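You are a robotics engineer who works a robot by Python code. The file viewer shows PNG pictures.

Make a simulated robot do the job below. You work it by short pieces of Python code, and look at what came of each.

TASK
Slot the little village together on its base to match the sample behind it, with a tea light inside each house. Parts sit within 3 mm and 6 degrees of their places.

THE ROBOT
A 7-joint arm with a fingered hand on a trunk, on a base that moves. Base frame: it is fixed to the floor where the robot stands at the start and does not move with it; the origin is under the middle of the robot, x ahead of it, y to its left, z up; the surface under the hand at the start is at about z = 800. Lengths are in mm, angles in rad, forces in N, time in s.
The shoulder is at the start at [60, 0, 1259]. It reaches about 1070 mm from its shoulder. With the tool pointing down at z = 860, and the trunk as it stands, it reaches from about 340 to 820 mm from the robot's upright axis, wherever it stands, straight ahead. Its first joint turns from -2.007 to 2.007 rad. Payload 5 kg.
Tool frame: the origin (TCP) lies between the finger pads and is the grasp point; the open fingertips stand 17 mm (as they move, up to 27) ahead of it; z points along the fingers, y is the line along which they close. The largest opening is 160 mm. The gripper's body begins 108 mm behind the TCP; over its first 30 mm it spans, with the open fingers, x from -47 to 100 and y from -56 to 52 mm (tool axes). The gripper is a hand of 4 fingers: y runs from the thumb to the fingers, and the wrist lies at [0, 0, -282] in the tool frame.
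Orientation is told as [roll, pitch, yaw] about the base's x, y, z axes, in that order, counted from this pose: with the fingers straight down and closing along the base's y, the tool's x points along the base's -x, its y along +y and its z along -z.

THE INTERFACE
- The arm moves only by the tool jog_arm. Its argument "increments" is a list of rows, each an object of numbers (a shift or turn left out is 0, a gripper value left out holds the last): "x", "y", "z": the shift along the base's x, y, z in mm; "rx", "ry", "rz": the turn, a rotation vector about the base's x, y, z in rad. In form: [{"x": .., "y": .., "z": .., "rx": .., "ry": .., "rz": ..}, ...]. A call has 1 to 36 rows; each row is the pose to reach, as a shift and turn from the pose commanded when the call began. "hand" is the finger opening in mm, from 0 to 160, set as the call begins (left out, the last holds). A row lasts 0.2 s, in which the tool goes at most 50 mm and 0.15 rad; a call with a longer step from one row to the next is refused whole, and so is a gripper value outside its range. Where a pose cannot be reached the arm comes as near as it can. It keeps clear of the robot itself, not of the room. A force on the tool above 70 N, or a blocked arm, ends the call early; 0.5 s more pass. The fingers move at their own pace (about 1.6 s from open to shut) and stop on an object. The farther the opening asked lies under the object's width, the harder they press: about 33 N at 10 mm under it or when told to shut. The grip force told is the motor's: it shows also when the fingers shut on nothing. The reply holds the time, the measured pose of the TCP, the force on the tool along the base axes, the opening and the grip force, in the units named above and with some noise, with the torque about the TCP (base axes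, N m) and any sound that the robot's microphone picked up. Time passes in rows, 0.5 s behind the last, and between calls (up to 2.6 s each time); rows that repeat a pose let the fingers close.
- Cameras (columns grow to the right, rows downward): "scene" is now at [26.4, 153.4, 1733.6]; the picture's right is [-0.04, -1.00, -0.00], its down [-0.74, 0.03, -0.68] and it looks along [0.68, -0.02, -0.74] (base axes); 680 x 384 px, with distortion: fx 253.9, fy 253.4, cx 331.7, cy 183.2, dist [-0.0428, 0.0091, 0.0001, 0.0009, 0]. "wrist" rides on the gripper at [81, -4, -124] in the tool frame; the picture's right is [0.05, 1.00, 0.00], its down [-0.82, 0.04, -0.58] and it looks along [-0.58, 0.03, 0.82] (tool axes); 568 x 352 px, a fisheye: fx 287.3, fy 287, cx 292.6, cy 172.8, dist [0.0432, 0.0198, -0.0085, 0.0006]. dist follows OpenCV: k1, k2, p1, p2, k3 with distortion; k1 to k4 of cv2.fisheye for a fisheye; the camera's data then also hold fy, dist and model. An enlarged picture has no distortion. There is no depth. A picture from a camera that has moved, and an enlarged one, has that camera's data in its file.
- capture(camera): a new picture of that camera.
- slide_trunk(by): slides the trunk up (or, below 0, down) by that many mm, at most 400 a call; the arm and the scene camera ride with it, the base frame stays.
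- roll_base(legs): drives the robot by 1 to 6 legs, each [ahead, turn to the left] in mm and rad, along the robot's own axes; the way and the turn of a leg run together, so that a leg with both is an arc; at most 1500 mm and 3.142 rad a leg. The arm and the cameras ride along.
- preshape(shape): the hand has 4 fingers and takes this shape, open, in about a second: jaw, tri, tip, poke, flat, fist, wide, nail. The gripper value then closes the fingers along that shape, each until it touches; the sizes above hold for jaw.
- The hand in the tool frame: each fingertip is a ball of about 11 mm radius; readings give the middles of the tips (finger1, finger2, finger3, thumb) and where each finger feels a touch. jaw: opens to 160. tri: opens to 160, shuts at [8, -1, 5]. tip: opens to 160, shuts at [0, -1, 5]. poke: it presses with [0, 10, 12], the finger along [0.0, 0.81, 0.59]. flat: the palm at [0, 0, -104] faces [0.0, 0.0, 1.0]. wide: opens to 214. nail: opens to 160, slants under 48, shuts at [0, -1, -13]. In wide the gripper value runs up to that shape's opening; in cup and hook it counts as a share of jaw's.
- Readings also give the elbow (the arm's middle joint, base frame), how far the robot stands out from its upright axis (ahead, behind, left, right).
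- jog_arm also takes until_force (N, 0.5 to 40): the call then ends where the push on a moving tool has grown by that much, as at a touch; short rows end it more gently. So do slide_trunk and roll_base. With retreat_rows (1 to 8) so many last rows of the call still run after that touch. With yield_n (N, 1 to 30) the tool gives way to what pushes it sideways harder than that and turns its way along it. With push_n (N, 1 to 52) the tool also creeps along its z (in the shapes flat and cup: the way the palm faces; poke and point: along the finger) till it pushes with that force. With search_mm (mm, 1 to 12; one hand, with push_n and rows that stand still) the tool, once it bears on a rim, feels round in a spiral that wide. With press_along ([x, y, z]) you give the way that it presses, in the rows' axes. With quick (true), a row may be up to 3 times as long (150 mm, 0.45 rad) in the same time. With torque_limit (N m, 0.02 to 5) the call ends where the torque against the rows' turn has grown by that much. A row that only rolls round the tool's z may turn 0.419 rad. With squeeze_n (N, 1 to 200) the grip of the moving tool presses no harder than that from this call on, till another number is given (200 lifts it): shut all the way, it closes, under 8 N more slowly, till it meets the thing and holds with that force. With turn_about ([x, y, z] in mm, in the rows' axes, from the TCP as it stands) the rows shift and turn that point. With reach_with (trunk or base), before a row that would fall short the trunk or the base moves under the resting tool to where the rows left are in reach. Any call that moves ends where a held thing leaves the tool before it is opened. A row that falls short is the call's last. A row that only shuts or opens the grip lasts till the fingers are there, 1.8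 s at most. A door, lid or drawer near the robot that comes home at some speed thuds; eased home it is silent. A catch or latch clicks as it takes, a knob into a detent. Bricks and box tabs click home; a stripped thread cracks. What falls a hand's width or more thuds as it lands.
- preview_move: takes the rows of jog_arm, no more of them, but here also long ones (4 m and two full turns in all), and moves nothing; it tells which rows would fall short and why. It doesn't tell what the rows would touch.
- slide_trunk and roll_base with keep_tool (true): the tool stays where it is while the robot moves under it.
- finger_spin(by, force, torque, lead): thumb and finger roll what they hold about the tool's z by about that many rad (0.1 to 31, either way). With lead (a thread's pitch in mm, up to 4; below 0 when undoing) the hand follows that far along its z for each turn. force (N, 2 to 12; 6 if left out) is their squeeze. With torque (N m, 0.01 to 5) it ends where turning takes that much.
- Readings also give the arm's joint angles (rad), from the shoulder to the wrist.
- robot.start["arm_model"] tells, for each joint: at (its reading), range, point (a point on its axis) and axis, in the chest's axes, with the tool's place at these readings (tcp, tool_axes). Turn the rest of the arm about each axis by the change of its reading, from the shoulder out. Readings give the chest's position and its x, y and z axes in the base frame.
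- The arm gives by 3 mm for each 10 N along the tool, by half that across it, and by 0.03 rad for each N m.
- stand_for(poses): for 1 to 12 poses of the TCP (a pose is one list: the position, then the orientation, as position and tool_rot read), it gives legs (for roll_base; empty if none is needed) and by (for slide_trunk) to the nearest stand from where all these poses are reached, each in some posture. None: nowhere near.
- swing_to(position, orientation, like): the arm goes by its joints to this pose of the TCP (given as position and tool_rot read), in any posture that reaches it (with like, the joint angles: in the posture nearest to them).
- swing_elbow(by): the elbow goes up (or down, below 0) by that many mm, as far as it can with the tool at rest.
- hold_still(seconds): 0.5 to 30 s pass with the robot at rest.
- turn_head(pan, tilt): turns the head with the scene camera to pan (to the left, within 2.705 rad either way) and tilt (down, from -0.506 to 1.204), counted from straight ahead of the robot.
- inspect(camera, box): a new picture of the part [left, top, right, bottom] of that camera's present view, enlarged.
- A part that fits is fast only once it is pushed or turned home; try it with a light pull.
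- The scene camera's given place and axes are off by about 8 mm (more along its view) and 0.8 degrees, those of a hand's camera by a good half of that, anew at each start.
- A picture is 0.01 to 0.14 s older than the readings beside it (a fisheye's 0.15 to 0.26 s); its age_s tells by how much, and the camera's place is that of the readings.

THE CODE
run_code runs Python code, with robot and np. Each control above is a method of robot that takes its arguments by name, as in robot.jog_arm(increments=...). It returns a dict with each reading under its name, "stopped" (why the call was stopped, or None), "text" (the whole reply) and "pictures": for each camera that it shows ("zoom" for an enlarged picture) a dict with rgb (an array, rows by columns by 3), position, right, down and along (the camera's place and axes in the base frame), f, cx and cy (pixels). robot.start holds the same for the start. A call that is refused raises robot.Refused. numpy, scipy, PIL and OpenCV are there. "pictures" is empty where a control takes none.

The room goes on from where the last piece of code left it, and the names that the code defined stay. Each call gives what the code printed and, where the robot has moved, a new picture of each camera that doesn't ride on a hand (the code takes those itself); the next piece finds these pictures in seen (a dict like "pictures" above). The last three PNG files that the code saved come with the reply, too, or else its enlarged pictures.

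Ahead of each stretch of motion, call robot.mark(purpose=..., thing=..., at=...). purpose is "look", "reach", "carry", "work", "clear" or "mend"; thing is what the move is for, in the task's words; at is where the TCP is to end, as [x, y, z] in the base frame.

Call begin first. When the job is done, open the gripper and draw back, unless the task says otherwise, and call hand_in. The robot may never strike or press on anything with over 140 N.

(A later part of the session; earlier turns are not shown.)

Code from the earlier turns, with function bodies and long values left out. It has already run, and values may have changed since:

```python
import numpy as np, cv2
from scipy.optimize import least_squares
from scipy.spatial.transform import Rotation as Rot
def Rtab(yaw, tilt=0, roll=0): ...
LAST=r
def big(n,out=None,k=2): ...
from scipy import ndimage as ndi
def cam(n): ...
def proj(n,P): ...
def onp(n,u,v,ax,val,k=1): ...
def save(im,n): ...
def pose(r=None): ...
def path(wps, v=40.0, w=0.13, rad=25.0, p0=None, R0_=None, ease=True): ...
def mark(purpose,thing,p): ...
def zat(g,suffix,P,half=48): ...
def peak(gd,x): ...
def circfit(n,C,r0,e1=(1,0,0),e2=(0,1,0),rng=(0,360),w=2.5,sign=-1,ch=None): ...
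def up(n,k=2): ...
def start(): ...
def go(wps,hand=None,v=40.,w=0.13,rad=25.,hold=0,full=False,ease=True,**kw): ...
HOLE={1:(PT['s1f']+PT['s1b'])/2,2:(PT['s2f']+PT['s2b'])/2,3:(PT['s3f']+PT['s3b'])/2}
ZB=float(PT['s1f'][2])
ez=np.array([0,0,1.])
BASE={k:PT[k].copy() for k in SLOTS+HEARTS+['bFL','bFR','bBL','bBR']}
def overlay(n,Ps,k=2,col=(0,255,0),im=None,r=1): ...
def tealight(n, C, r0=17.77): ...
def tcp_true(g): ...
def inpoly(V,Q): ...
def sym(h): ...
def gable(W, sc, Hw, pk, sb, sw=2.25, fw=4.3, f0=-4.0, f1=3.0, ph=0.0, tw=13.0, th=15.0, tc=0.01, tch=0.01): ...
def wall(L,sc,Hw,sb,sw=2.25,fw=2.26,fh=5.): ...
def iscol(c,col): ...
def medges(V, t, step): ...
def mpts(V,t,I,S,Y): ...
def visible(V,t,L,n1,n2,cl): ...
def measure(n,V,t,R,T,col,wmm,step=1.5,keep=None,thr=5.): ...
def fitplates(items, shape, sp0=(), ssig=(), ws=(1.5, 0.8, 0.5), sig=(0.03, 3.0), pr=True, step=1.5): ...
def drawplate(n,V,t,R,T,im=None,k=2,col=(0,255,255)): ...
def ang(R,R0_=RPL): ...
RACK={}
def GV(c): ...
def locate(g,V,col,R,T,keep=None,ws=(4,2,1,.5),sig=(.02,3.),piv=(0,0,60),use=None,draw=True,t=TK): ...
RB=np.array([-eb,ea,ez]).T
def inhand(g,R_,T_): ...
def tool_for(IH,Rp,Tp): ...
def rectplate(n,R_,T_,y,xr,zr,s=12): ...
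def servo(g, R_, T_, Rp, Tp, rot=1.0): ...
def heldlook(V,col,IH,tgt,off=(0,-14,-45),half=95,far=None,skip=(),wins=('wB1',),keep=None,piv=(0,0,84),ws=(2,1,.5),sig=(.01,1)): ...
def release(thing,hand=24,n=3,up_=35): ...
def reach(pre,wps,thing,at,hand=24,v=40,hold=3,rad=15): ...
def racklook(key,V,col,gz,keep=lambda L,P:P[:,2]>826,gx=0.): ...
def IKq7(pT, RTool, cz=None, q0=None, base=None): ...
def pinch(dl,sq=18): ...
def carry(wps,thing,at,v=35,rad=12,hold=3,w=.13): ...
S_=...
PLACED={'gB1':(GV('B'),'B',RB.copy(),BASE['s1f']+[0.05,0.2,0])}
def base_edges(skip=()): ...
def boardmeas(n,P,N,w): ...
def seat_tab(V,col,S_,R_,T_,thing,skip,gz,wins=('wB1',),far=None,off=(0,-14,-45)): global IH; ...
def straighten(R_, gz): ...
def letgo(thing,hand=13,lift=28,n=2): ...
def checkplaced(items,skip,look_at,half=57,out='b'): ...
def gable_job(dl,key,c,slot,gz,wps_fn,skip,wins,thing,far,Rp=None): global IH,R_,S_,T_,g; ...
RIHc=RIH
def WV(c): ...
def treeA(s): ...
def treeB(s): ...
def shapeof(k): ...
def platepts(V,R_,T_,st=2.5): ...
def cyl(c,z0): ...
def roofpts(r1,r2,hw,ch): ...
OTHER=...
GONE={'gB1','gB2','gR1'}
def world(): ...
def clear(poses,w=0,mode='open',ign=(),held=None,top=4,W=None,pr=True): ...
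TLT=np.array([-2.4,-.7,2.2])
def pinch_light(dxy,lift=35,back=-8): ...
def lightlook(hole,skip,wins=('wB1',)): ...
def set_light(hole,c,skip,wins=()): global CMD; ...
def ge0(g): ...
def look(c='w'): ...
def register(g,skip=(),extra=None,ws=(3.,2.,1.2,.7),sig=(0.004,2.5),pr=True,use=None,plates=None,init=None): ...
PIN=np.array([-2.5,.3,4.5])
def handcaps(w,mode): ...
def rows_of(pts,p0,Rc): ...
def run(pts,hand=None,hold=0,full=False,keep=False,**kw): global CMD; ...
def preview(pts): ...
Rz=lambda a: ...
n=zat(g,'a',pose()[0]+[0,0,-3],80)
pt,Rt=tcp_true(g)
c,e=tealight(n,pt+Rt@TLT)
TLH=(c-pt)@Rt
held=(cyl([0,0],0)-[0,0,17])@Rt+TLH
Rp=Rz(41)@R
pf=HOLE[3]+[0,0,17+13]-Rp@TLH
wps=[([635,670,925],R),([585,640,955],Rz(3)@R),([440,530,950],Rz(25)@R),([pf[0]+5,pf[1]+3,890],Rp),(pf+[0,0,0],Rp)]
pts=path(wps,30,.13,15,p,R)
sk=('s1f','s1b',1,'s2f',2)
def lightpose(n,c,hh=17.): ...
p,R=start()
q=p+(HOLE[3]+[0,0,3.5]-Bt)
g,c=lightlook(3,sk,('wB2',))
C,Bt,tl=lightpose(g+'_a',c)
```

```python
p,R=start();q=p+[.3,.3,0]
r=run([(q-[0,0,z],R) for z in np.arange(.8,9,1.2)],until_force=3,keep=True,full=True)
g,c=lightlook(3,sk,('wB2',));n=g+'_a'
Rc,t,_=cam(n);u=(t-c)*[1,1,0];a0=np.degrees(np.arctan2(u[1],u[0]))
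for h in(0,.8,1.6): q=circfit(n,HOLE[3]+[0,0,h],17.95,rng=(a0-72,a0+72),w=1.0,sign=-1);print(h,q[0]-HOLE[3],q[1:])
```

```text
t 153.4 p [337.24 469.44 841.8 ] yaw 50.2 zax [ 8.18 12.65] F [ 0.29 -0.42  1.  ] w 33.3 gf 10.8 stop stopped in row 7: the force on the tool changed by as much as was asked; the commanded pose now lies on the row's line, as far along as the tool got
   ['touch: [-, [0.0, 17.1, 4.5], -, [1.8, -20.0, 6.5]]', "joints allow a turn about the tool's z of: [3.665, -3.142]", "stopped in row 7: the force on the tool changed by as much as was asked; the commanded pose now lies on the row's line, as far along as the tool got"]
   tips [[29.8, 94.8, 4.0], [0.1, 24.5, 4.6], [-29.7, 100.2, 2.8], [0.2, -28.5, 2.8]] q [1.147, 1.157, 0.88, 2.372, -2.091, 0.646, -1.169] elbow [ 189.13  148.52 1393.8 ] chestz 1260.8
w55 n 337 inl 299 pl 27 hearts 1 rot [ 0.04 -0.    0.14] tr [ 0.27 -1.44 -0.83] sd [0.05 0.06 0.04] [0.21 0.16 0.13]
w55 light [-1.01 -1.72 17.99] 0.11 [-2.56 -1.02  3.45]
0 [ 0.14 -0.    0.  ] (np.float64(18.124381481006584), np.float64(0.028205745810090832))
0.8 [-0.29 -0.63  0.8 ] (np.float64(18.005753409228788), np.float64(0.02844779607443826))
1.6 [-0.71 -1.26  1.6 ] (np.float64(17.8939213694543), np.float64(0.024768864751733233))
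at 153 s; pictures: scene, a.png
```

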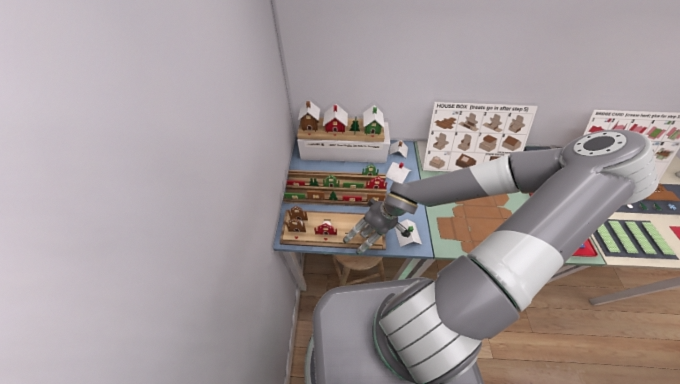

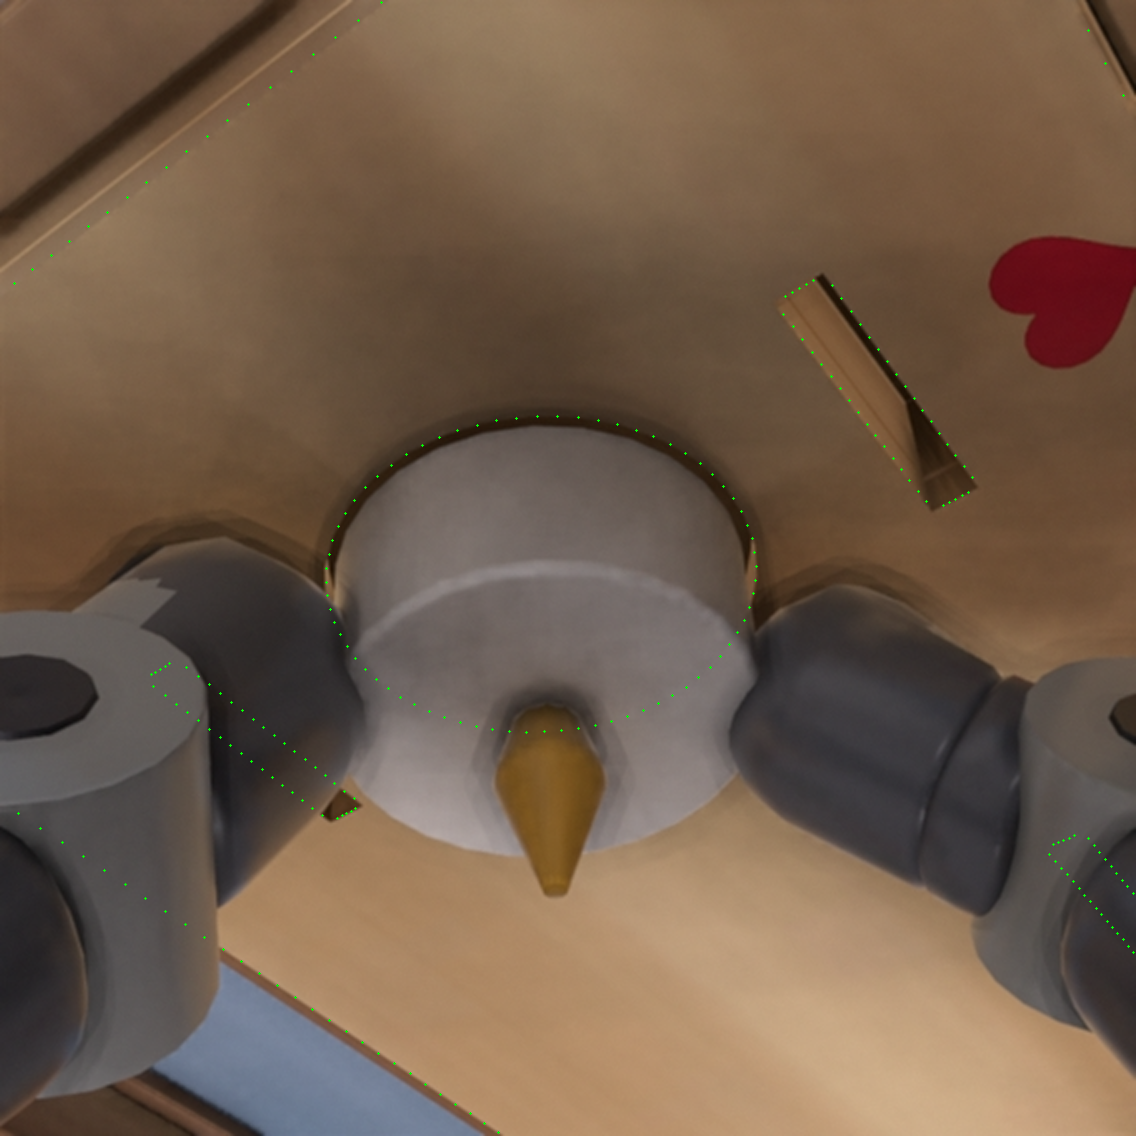

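```python
import inspect as _i
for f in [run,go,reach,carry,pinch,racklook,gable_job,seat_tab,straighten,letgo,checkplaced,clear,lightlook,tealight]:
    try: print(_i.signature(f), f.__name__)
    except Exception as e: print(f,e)
p,R=start()
print(p,R)
mark('clear','tea light',p+np.array([0,0,7]))
r=run([(p,R),(p+[0,0,.5],R),(p+[0,0,1],R),(p+[0,0,3],R),(p+[0,0,7],R)],hand=45,hold=2)
g=look('w')
save(big(g),'a.png') if False else None
z=zat(g,'w',HOLE[3]+np.array([0,0,8]),40) if False else None
```

```text
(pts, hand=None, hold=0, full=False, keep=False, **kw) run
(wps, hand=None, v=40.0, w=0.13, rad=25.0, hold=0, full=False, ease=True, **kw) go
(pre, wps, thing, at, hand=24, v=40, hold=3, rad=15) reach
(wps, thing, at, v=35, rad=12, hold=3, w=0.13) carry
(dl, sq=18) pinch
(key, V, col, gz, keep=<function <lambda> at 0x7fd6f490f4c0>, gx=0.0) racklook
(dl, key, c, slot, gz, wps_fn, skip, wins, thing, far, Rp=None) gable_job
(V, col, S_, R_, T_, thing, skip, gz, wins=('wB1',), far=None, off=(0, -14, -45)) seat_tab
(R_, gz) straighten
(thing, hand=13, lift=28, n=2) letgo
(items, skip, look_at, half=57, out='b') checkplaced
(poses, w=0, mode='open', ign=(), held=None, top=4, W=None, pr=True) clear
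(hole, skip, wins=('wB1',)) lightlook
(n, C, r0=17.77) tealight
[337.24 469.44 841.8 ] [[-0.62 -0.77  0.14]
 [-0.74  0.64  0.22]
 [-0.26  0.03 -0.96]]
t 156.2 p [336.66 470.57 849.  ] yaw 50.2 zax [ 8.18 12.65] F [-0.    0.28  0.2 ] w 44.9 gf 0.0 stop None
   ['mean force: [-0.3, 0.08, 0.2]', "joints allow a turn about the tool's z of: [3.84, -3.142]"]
at 156 s; pictures: scene
```

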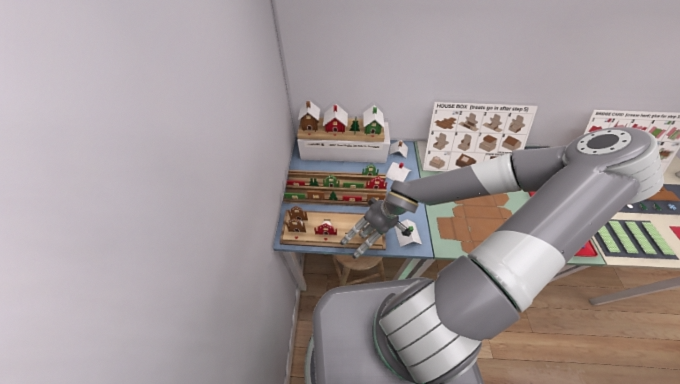

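```python
g=look();n=zat(g,'a',HOLE[3]+[0,0,10],80);zat(g,'b',HOLE[3],150);register(g,skip=('3',) if False else (),extra=None)
c,e=tealight(n,HOLE[3]+[0,0,13.5]);print(c-HOLE[3],e)
big(n,'a');big(g,'b')
```

```text
w57 n 448 inl 404 pl 44 hearts 1 rot [ 0.1  -0.03  0.08] tr [ 1.17 -0.98 -0.65] sd [0.04 0.05 0.04] [0.18 0.16 0.11]
[-1.22 -1.21 14.13] 0.07102860935853172
at 156 s; pictures: a.png, b.png
```

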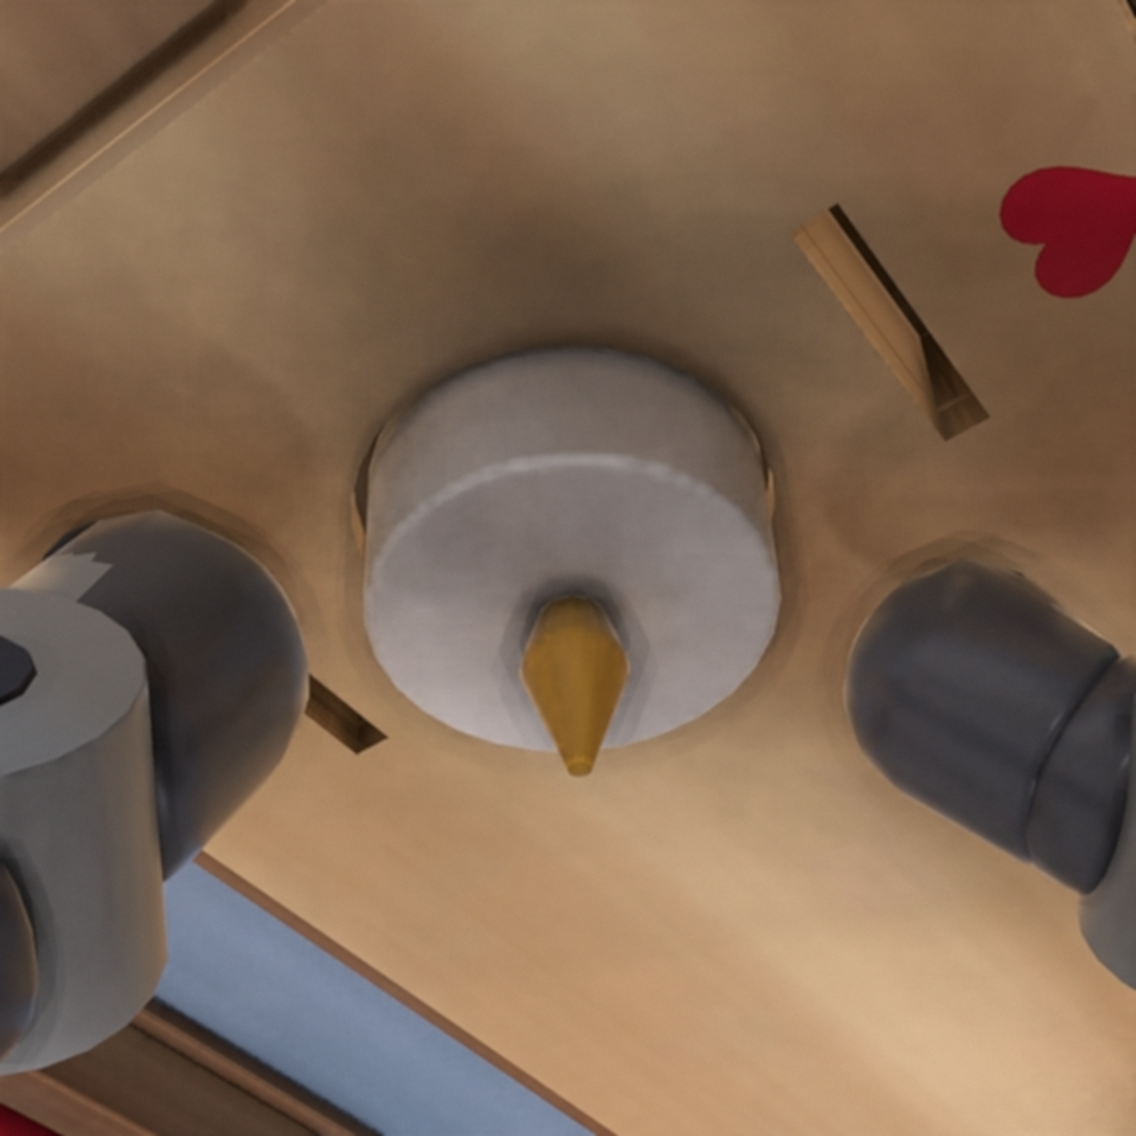

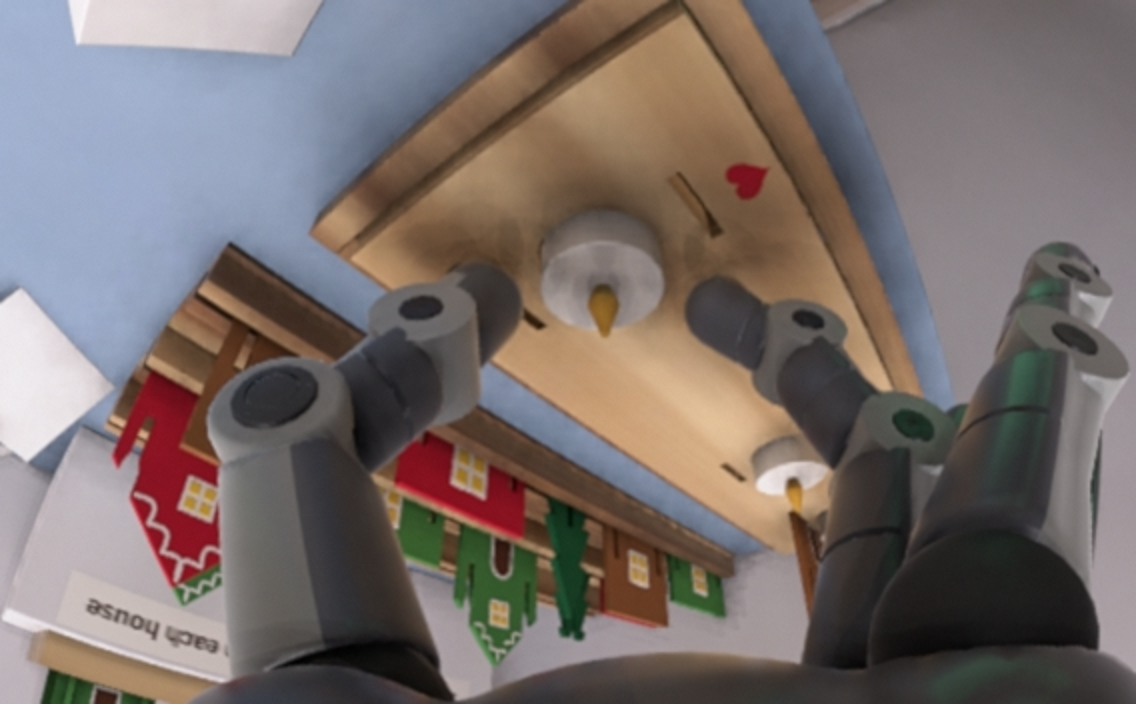

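```python
b_=onp(n,572,347,2,ZB,2);print('foot',b_-HOLE[3],np.linalg.norm((b_-HOLE[3])[:2]))
for h in(13,14,15,16,17):
    t_=onp(n,572,460,2,ZB+h,2);print(h,t_-HOLE[3],np.linalg.norm((t_-HOLE[3])[:2]), onp(n,572,750,2,ZB+h,2)-HOLE[3])
th=np.linspace(0,2*np.pi,120);circ=lambda c,r:[c+r*np.array([np.cos(t),np.sin(t),0]) for t in th]
im=overlay(n,circ(HOLE[3],19.5));im=overlay(n,circ(c,17.77),im=im,col=(255,0,0));im=overlay(n,circ(c*[1,1,0]+[0,0,ZB],17.77),im=im,col=(0,0,255));save(im,'a')
```

```text
foot [-11.78 -14.83   0.01] 18.937000684318384
13 [-10.74 -14.21  13.01] 17.81214295050085 [ 9.83 14.25 13.01]
14 [-11.21 -14.92  14.01] 18.66228290462546 [ 9.18 13.3  14.01]
15 [-11.67 -15.63  15.01] 19.51257077402579 [ 8.54 12.34 15.01]
16 [-12.14 -16.35  16.01] 20.362988029420954 [ 7.9  11.39 16.01]
17 [-12.61 -17.06  17.01] 21.21351911016204 [ 7.25 10.43 17.01]
at 156 s; pictures: a.png
```

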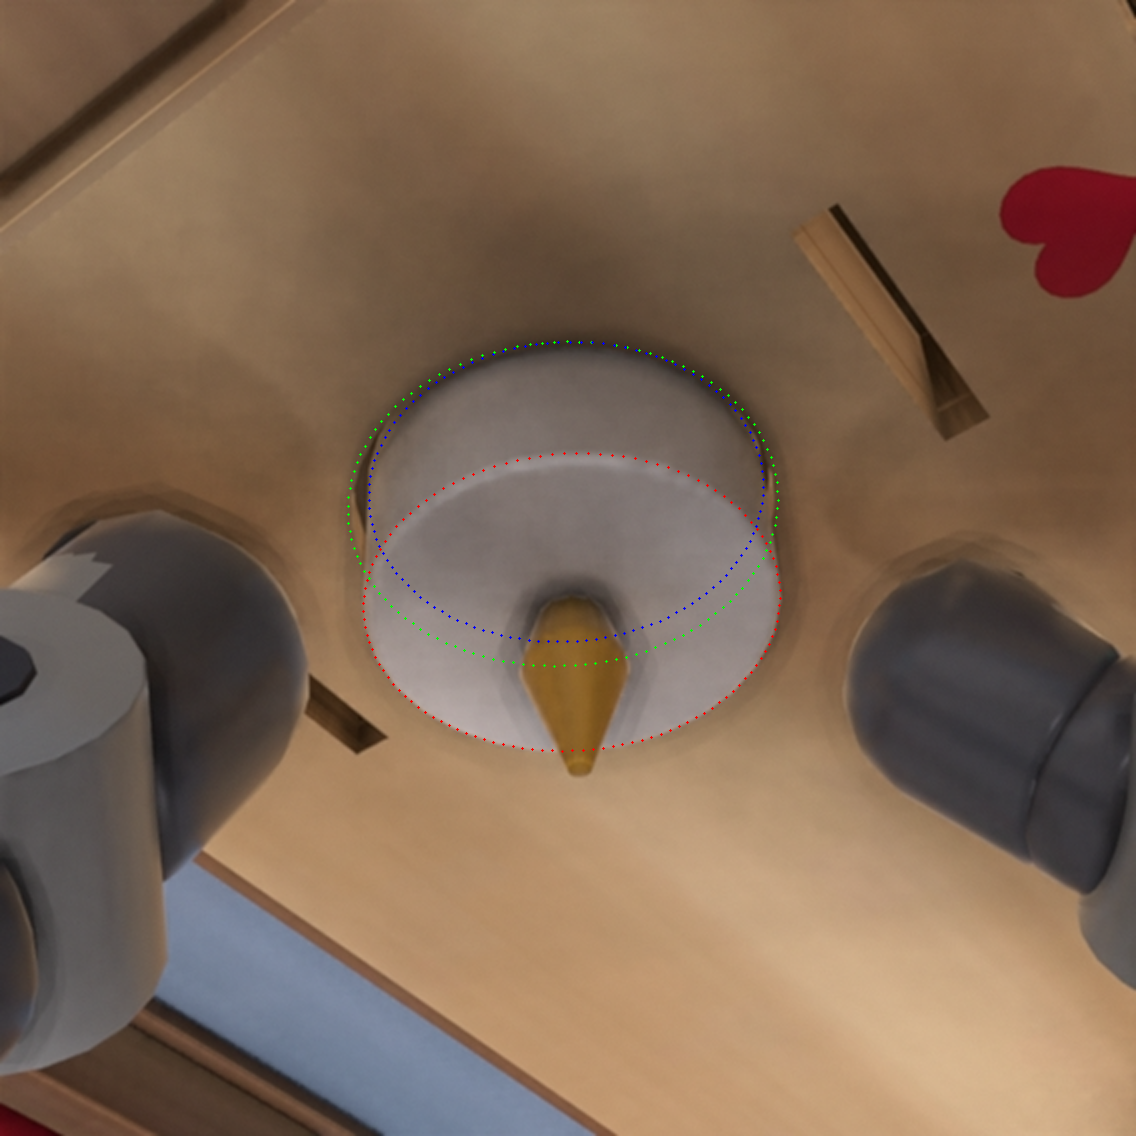

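```python
OTHER['TL1']=cyl(c*[1,1,0]+[0,0,ZB],817.5)
print(LAST.keys());print(LAST['arm joints'] if 'arm joints' in LAST else [ (k,LAST[k]) for k in LAST if 'joint' in k or 'elbow' in k])
print(robot.start['arm_model'])
for key,c_,gz in(('gR2','R',71),('gG1','G',67),('gG2','G',67)):
    R_,T_=RACK[key];IH=(RIHc,PIN*[1,.3,1]-RIHc@[0,0,gz]);tp,tR=tool_for(IH,R_,T_);print(key,tp,ang(R_),Rot.from_matrix(tR@Rtab(90,0,-4.4).T).as_rotvec()*57.3)
    print(IKq7(tp,tR));clear([(tp+[0,0,z],tR) for z in(35,20,10,0)],24,'open',ign=(key,));clear([(tp+[0,0,z],tR) for z in(35,20,10,0)],0,'hold',ign=(key,))
for slot,gz in(('s2b',71),('s3f',67),('s3b',67)):
    IH=(RIHc,PIN*[1,.3,1]-RIHc@[0,0,gz]);tp,tR=tool_for(IH,RB,BASE[slot]);print(slot,tp,IKq7(tp,tR));clear([(tp+[0,0,z],tR) for z in(35,20,10,0)],0,'hold');clear([(tp+[0,0,z],tR) for z in(35,20,10,0)],13,'open')
```

```text
dict_keys(['stopped', 'text', 'time_s', 'position', 'tool_rot', 'ft_force', 'mean force', 'wrist_torque', 'width', 'grasp_force', 'shape', 'fingertips', 'joint angles', 'elbow', "joints allow a turn about the tool's z of", 'trunk travel left (down, up)', 'robot x, y, heading', 'stands out', 'chest position', 'chest axes', 'head pan, tilt', 'stops so far', 'pictures'])
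[('joint angles', [1.152, 1.14, 0.89, 2.379, -2.061, 0.637, -1.183]), ('elbow', [236.6, -28.0, 1400.6]), ("joints allow a turn about the tool's z of", [3.84, -3.142])]
{'at': [1.00514, 0.45431, 0.23806, 2.0471, -0.36914, 0.76515, -2.42426], 'range': [[-1.95477, 1.95477], [-0.31416, 2.70526], [-2.56563, 2.56563], [0.03491, 2.56563], [-2.86234, 2.86234], [-2.86234, 2.86234], [-3.00197, 3.00197]], 'point': [[60.0, 0.1, -99.9], [60.0, 0.1, 0.1], [87.3, -42.9, 104.4], [177.3, -167.4, 330.9], [258.7, -238.4, 255.2], [388.4, -338.1, 43.8], [388.4, -338.1, -26.2]], 'axis': [[0.0, -0.0001, -1.0], [0.8442, 0.536, 0.0], [0.2352, -0.3704, 0.8986], [0.7068, 0.6998, 0.1035], [0.4851, -0.3729, -0.791], [0.6525, 0.569, -0.5005], [-0.0002, -0.0003, -1.0]], 'slides': [False, False, False, False, False, False, False], 'tcp': [388.3, -338.2, -238.0], 'tool_axes': [[-1.0, 0.0, 0.0002], [0.0, 1.0, -0.0003], [-0.0002, -0.0003, -1.0]]}
gR2 [531.13 435.28 892.6 ] [-0.02 -0.09 -0.17] [ 0.38 -0.09 -0.09]
[np.float64(-3.37), np.float64(-3.04), np.float64(-2.83), np.float64(-2.8), np.float64(-3.05)]
  clr [('gG1', 22.9, [0, -39, -26], 3), ('wB2', 32.0, [0, 27, -1], 3), ('rail3', 55.5, [0, -24, 4], 3), ('wG2', 55.8, [0, -24, 4], 3)]
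  clr [('wB2', 23.0, [-30, 94, 6], 3), ('gG1', 27.9, [0, -36, -33], 3), ('wR2', 50.2, [-30, 94, 6], 3), ('wG2', 53.2, [0, -10, 4], 3)]
gG1 [596.27 459.02 888.53] [ 0.04 -0.2  -0.08] [ 0.44 -0.2   0.  ]
[np.float64(-3.38), np.float64(-3.12), np.float64(-2.95), np.float64(-2.93), np.float64(-3.1)]
  clr [('box', 20.6, [0, -58, -53], 3), ('gR2', 20.8, [0, 36, -14], 3), ('wB2', 26.4, [30, 126, -12], 3), ('sbase', 30.0, [0, -58, -53], 2)]
  clr [('gR2', 11.1, [30, 89, -16], 3), ('wB2', 26.1, [30, 94, 6], 3), ('box', 28.6, [0, -50, -50], 3), ('wG2', 33.8, [-30, 94, 6], 3)]
gG2 [531.55 623.07 888.78] [ 0.05 -0.14 -0.1 ] [ 0.45 -0.14 -0.01]
[np.float64(-3.1), np.float64(-2.8), np.float64(-2.59), np.float64(-2.55), np.float64(-2.76)]
  clr [('tB', 26.0, [0, 34, -11], 3), ('wB1', 37.8, [0, 29, -4], 3), ('wG2', 46.8, [0, -24, 4], 3), ('rail3', 51.8, [0, -24, 4], 3)]
  clr [('wB1', 20.8, [-30, 94, 6], 3), ('tB', 23.6, [30, 94, 6], 3), ('wR2', 40.4, [30, 94, 6], 3), ('wG2', 43.7, [0, -10, 4], 3)]
s2b [371.79 629.75 895.92] [np.float64(-2.94), np.float64(-2.46), np.float64(-2.15), np.float64(-2.11), np.float64(-2.56)]
  clr [('PgR1', 18.4, [0, 31, -19], 3), ('TL2', 31.3, [0, 10, 6], 3), ('PgB1', 50.1, [-30, 93, 2], 3), ('tB', 57.0, [0, -41, -39], 3)]
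  clr [('PgR1', 15.2, [0, 35, -20], 3), ('TL2', 29.4, [0, 17, 6], 3), ('tB', 54.1, [0, -42, -35], 3), ('base', 57.1, [0, -18, 4], 3)]
s3f [307.32 470.13 891.94] [np.float64(-3.18), np.float64(-2.47), np.float64(-2.18), np.float64(-2.26), np.float64(-3.66)]
  clr [('TL1', 27.6, [0, -10, 4], 3), ('base', 53.7, [0, -10, 4], 3), ('frame', 61.1, [0, -10, 4], 3), ('table', 74.3, [0, -10, 4], 3)]
  clr [('TL1', 23.8, [0, -18, 4], 3), ('base', 53.1, [0, -18, 4], 3), ('frame', 60.6, [0, -18, 4], 3), ('table', 73.8, [0, -18, 4], 3)]
s3b [375.3  469.84 891.92] [np.float64(-3.21), np.float64(-2.68), np.float64(-2.39), np.float64(-2.4), np.float64(-3.01)]
  clr [('TL1', 30.3, [0, 10, 6], 3), ('base', 53.6, [0, -10, 4], 3), ('wB2', 56.5, [0, -36, -33], 3), ('frame', 61.1, [0, -10, 4], 3)]
  clr [('TL1', 27.6, [0, 17, 6], 3), ('base', 53.1, [0, -18, 4], 3), ('wB2', 53.3, [0, -38, -29], 3), ('frame', 60.6, [0, -18, 4], 3)]
at 156 s; pictures: none, as the robot has not moved
```

```python
key,c_,gz='gR2','R',71
R_,T_=RACK[key];IH=(RIHc,PIN*[1,.3,1]-RIHc@[0,0,gz]);tp,_=tool_for(IH,R_,T_);tR=Rtab(90,0,-4.4)
p,R=start()
wps=[(p+[0,0,45],R),(np.array([440,455,945.]),Rtab(75,5,-2)),(tp+[-8,0,55],tR),(tp+[0,0,35],tR)]
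pts=path(wps,40,.13,15,p,R);print(len(pts));clear(pts,45,'open')
r=reach(None,wps,'red gable',tp,hand=24)
if r is not None and not r['stopped']:
    g,R_,T_,dl=racklook(key,GV(c_),c_,gz)
```

```text
9
  clr [('TL1', 21.9, [0, -35, 4], 0), ('gR2', 23.0, [0, -35, 4], 6), ('gG1', 30.0, [0, -35, 4], 8), ('base', 32.6, [0, -35, 4], 0)]
t 158.8 p [531.16 434.08 928.8 ] yaw 90.1 zax [-4.46 -0.12] F [ 0.   -0.14 -0.7 ] w 24.3 gf 0.1 stop None
   ['mean force: [-0.27, -0.35, -0.37]', "joints allow a turn about the tool's z of: [6.283, -0.175]"]
   tips [[29.9, 123.8, -13.2], [0.1, 22.9, 6.0], [-30.0, 124.4, -14.0], [0.2, -24.4, 3.0]] q [0.813, 1.131, 0.969, 1.628, -1.377, 1.257, -2.826] elbow [ 267.59  242.19 1405.6 ] chestz 1260.7
n 290 inl 265 shape [] sd (array([0.03, 0.08, 0.02]), array([0.07, 0.03, 0.15]))
w58 rack shift [ 1.48 -1.23  0.24] [-0.12 -0.19 -0.36] move [ -0.88   2.42 -36.56]
at 159 s; pictures: scene, a.png
```

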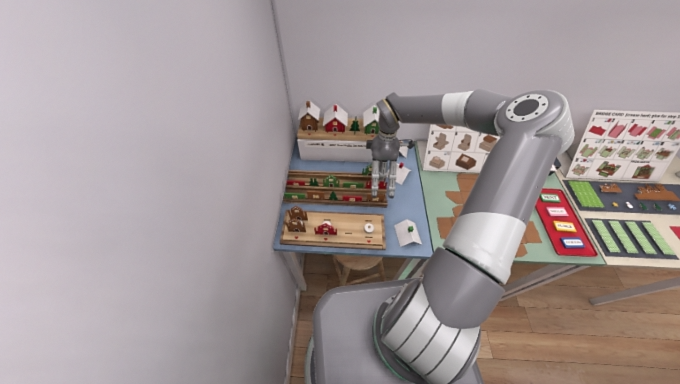

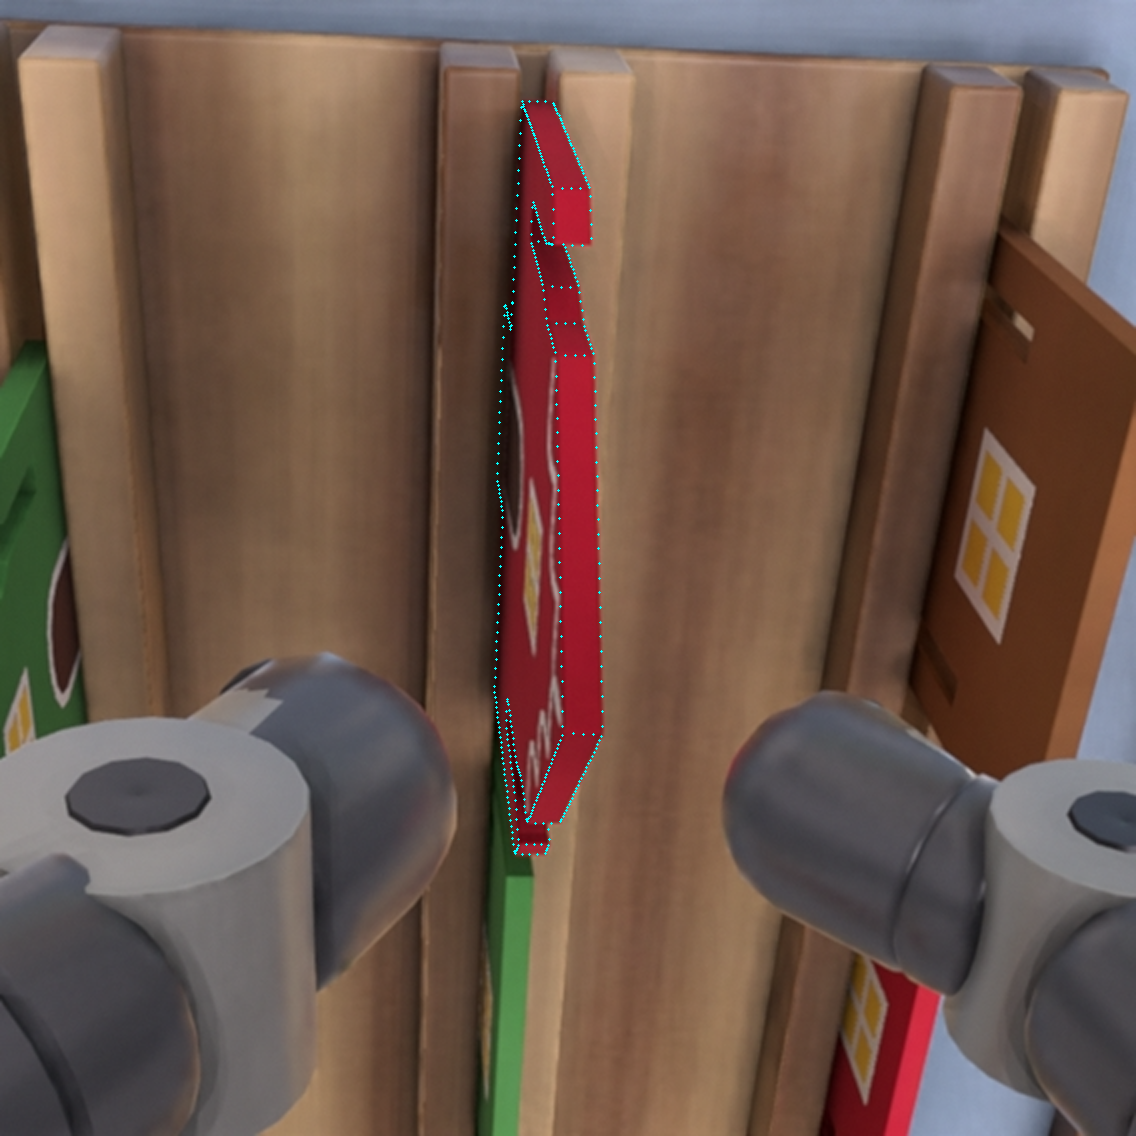

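```python
def wf(p,R,pt_,Rt_): return [(p+[0,0,30],R),(p+[-4,8,92],R),(np.array([415,560,p[2]+96]),Rt_),(pt_+[0,-4,55],Rt_)]
IH=(RIHc,PIN*[1,.3,1]-RIHc@[0,0,gz]);held=platepts(GV(c_),IH[0],IH[1])
p,R=start();pt_,Rt_=tool_for(IH,RB,BASE['s2b']+[0,0,20]);pts=path(wf(p+dl,R,pt_,Rt_)+[(pt_+[0,0,15],Rt_),(pt_,Rt_)],10,.13,12,p+dl,R)
m=clear(pts[5:],0,'hold',ign=(key,'base'),held=held)
if m>8:
    ok=gable_job(dl,key,c_,'s2b',gz,wf,(2,'s2f',1,'s1f','s1b',3),('wB1',),'red gable',BASE['tr']);GONE.add(key);print(ok)
```

```text
clr [('TL2', 10.0, 'held', 35), ('wG2', 13.4, 'held', 0), ('frame', 13.5, 'held', 36), ('wB2', 26.5, 'held', 12)]
t 161.0 p [530.77 437.82 891.2 ] yaw 90.0 zax [-4.58 -0.17] F [-1.28  0.7   0.4 ] w 24.3 gf 0.0 stop None
   ["joints allow a turn about the tool's z of: [6.283, -0.175]"]
t 163.1 p [530.7  437.75 891.4 ] yaw 90.0 zax [-4.58 -0.06] F [-0.01  0.85  0.  ] w 0.8 gf 17.5 stop None
   ['mean force: [0.21, 0.12, 0.13]', 'touch: [-, [0.1, 2.2, 4.8], -, [-0.1, -2.5, 4.4]]', "joints allow a turn about the tool's z of: [6.283, -0.175]"]
['touch: [-, [0.1, 2.2, 4.8], -, [-0.1, -2.5, 4.4]]']
t 166.2 p [370.14 629.04 915.  ] yaw 90.1 zax [-4.24  0.28] F [ 0.07  0.5  -0.2 ] w 0.7 gf 18.3 stop None
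   ['mean force: [0.09, 0.11, -0.8]', 'touch: [-, [0.1, 2.1, 5.3], -, [-0.1, -2.3, 3.8]]', "joints allow a turn about the tool's z of: [6.283, -0.873]"]
   tips [[29.5, 101.5, 1.7], [0.3, 9.4, 6.1], [-29.4, 95.3, 5.3], [-0.3, -11.9, 3.4]] q [0.579, 1.058, 1.03, 2.047, -1.463, 1.061, -2.108] elbow [ 291.81  326.77 1433.  ] chestz 1259.7
w59 n 189 inl 185 pl 123 hearts 0 rot [-0.01  0.26  0.15] tr [ 1.81 -1.95  0.32] sd [0.13 0.1  0.07] [0.47 0.52 0.2 ]
n 483 inl 426 shape [] sd (array([0.01, 0.04, 0.02]), array([0.05, 0.02, 0.09]))
hover [-0.26 -2.64  5.95] [ 0.38 -0.1   0.04] [-1.96 -5.82 72.65]
True
at 166 s; pictures: scene, a.png
```

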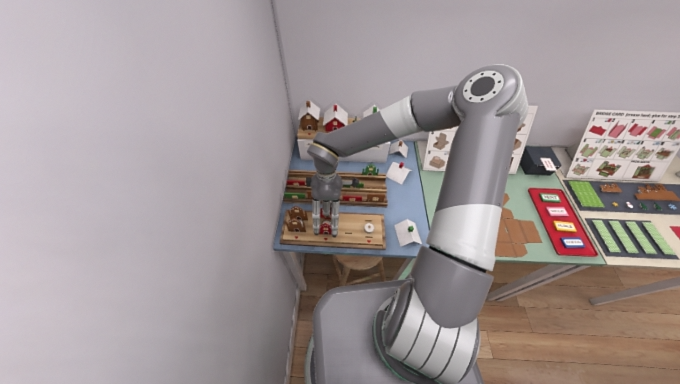

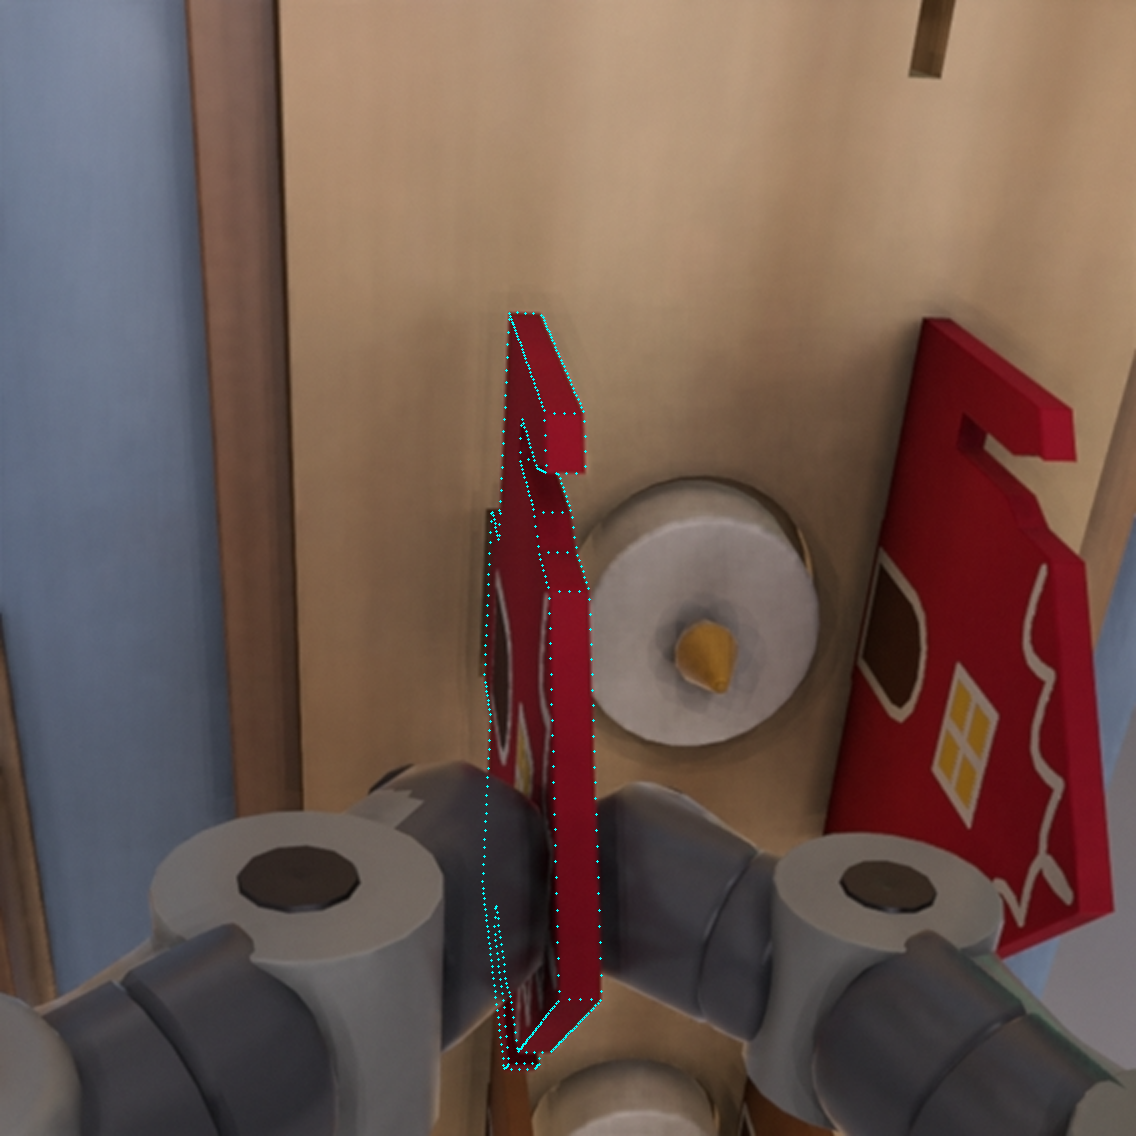

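```python
skip=(2,'s2f','s2b',1,'s1f','s1b',3)
g,R_,T_=seat_tab(GV(c_),c_,S_,R_,T_,'red gable',skip,gz,far=BASE['tr'],off=(0,-16,-35))
```

```text
t 167.3 p [369.9  631.94 911.5 ] yaw 90.1 zax [-4.24  0.28] F [-0.14 -0.57 -0.1 ] w 0.7 gf 17.7 stop None
   ['mean force: [0.02, 0.23, -0.27]', 'touch: [-, [-0.3, 1.8, 5.7], -, [0.5, -1.7, 4.3]]', "joints allow a turn about the tool's z of: [6.283, -0.873]"]
w60 n 130 inl 130 pl 126 hearts 0 rot [0.02 0.08 0.15] tr [ 3.63 -1.81 -0.13] sd [0.13 0.11 0.11] [0.54 0.53 0.24]
n 494 inl 423 shape [] sd (array([0.01, 0.04, 0.02]), array([0.05, 0.02, 0.08]))
tab [-0.18  0.95  2.13] [ 0.39 -0.28  0.1 ]
t 169.9 p [369.27 632.01 893.  ] yaw 90.1 zax [-4.24  0.28] F [-0.15  0.71  2.4 ] w 0.7 gf 18.1 stop None
   ['touch: [-, [-0.3, 1.8, 4.5], -, [-1.3, -1.9, 4.4]]', "joints allow a turn about the tool's z of: [6.283, -0.873]"]
w61 n 131 inl 131 pl 119 hearts 0 rot [-0.09  0.13  0.2 ] tr [ 2.32 -2.67 -0.01] sd [0.13 0.11 0.11] [0.48 0.5  0.22]
n 392 inl 361 shape [] sd (array([0.03, 0.06, 0.03]), array([0.04, 0.02, 0.08]))
seat [ 0.03 -0.17 -0.65] [0.04 0.13 0.04] [ 0.45  0.46 -0.1 ]
at 170 s; pictures: scene, a.png
```

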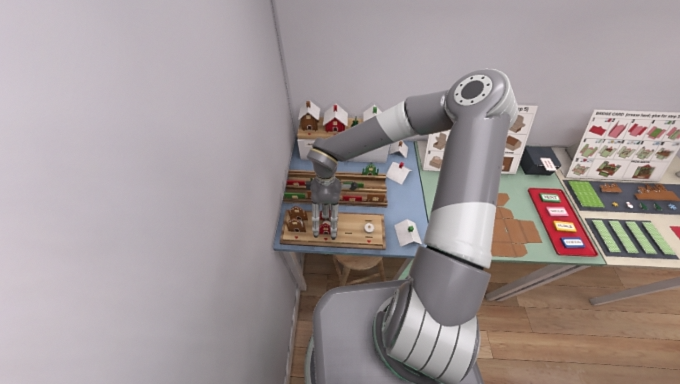

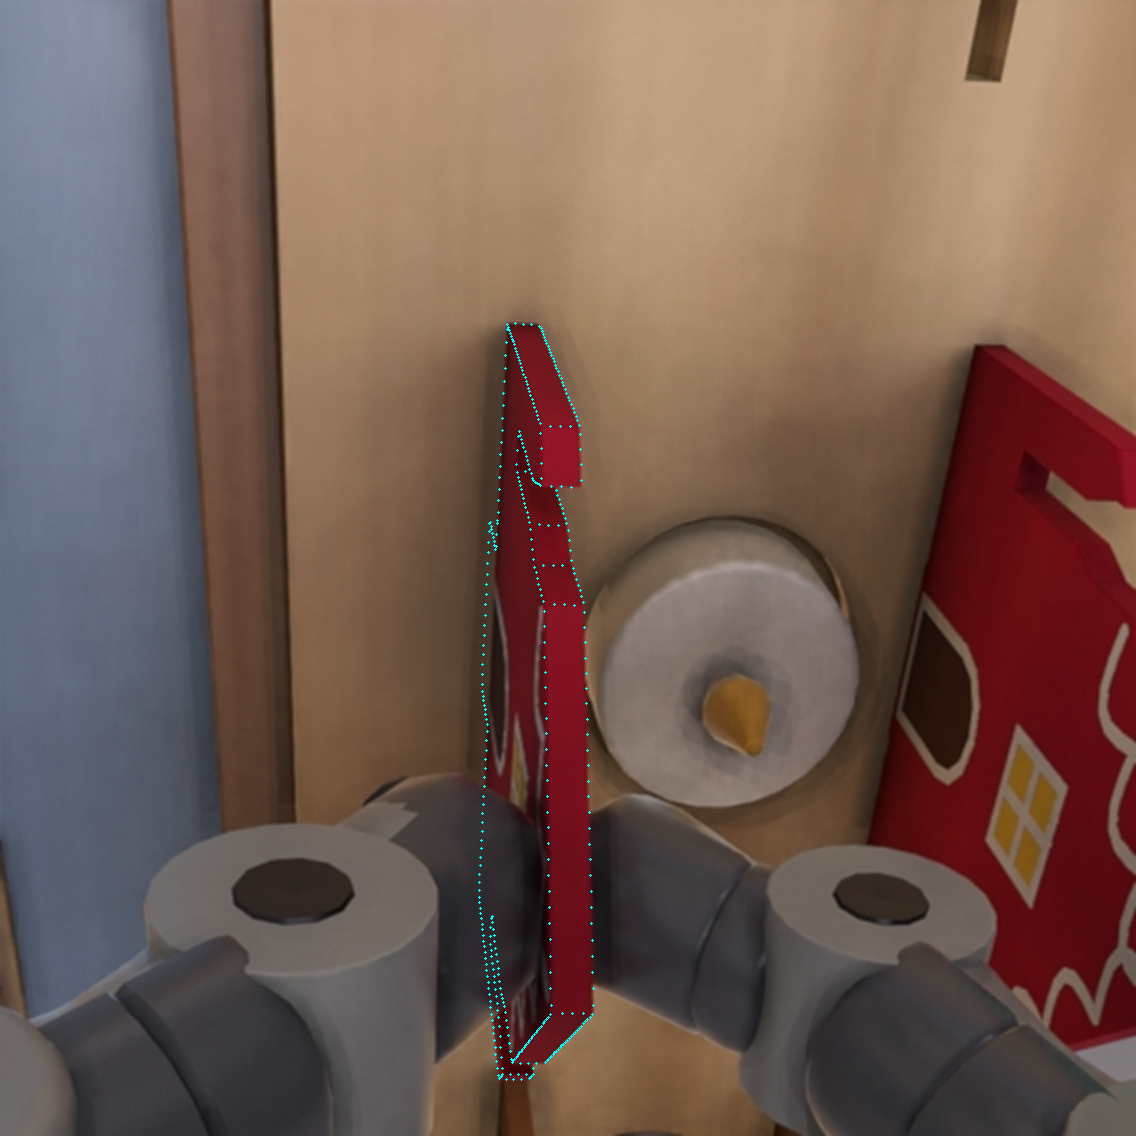

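```python
PLACED[key]=(GV(c_),c_,RB,BASE['s2b'])
p,R=letgo('red gable',hand=13)
key,c_,gz='gG2','G',67
R_,T_=RACK[key];IH=(RIHc,PIN*[1,.3,1]-RIHc@[0,0,gz]);tp,_=tool_for(IH,R_,T_);tR=Rtab(90,0,-4.4)
run([(p+[0,0,z],R) for z in(3,12,28)],hand=13,keep=True)
p,R=start()
wps=[(p+[0,0,28],R),(tp+[-10,0,62],tR),(tp+[0,0,35],tR)]
pts=path(wps,40,.13,15,p,R);m=clear(pts,24,'open');clear(pts[:3],24,'hold')
r=reach(None,wps,'green gable',tp,hand=24)
if r is not None and not r['stopped']:
    g,R_,T_,dl=racklook(key,GV(c_),c_,gz)
```

```text
t 171.5 p [369.98 631.45 891.5 ] yaw 90.1 zax [-4.24  0.28] F [ 0.14 -0.14 -0.1 ] w 13.5 gf 0.1 stop None
   ['mean force: [-0.09, 0.12, 1.03]', "joints allow a turn about the tool's z of: [6.283, -0.873]"]
t 172.6 p [369.55 631.87 919.2 ] yaw 90.1 zax [-4.12  0.28] F [-0.35  0.07  0.1 ] w 13.5 gf 0.1 stop None
   ["joints allow a turn about the tool's z of: [6.283, -0.873]"]
  clr [('gG2', 14.8, [0, -24, 4], 5), ('PgR2', 23.7, [0, -24, 4], 0), ('PgR1', 36.5, [0, 22, 6], 0), ('tB', 44.8, [0, 22, 6], 5)]
  clr [('PgR2', 23.7, [0, -24, 4], 0), ('PgR1', 36.5, [0, 22, 6], 0), ('tB', 49.9, [0, -24, 4], 2), ('gG2', 59.5, [0, -24, 4], 2)]
t 174.5 p [531.27 623.38 920.  ] yaw 89.9 zax [-4.41 -0.17] F [ 0.43 -0.42  0.  ] w 25.0 gf 0.2 stop None
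   ['mean force: [0.45, -0.24, -0.45]', "joints allow a turn about the tool's z of: [6.283, -0.349]"]
   tips [[29.3, 125.1, -14.9], [-0.1, 23.8, 5.8], [-30.5, 124.4, -14.8], [0.2, -25.3, 3.4]] q [0.459, 1.185, 0.962, 1.511, -1.368, 1.281, -2.578] elbow [ 321.45  357.79 1382.1 ] chestz 1259.7
n 299 inl 245 shape [] sd (array([0.03, 0.09, 0.03]), array([0.08, 0.03, 0.17]))
w62 rack shift [ 0.19 -0.51 -0.7 ] [-0.15 -0.17 -0.32] move [ -0.4    1.61 -31.36]
at 175 s; pictures: scene, a.png
```

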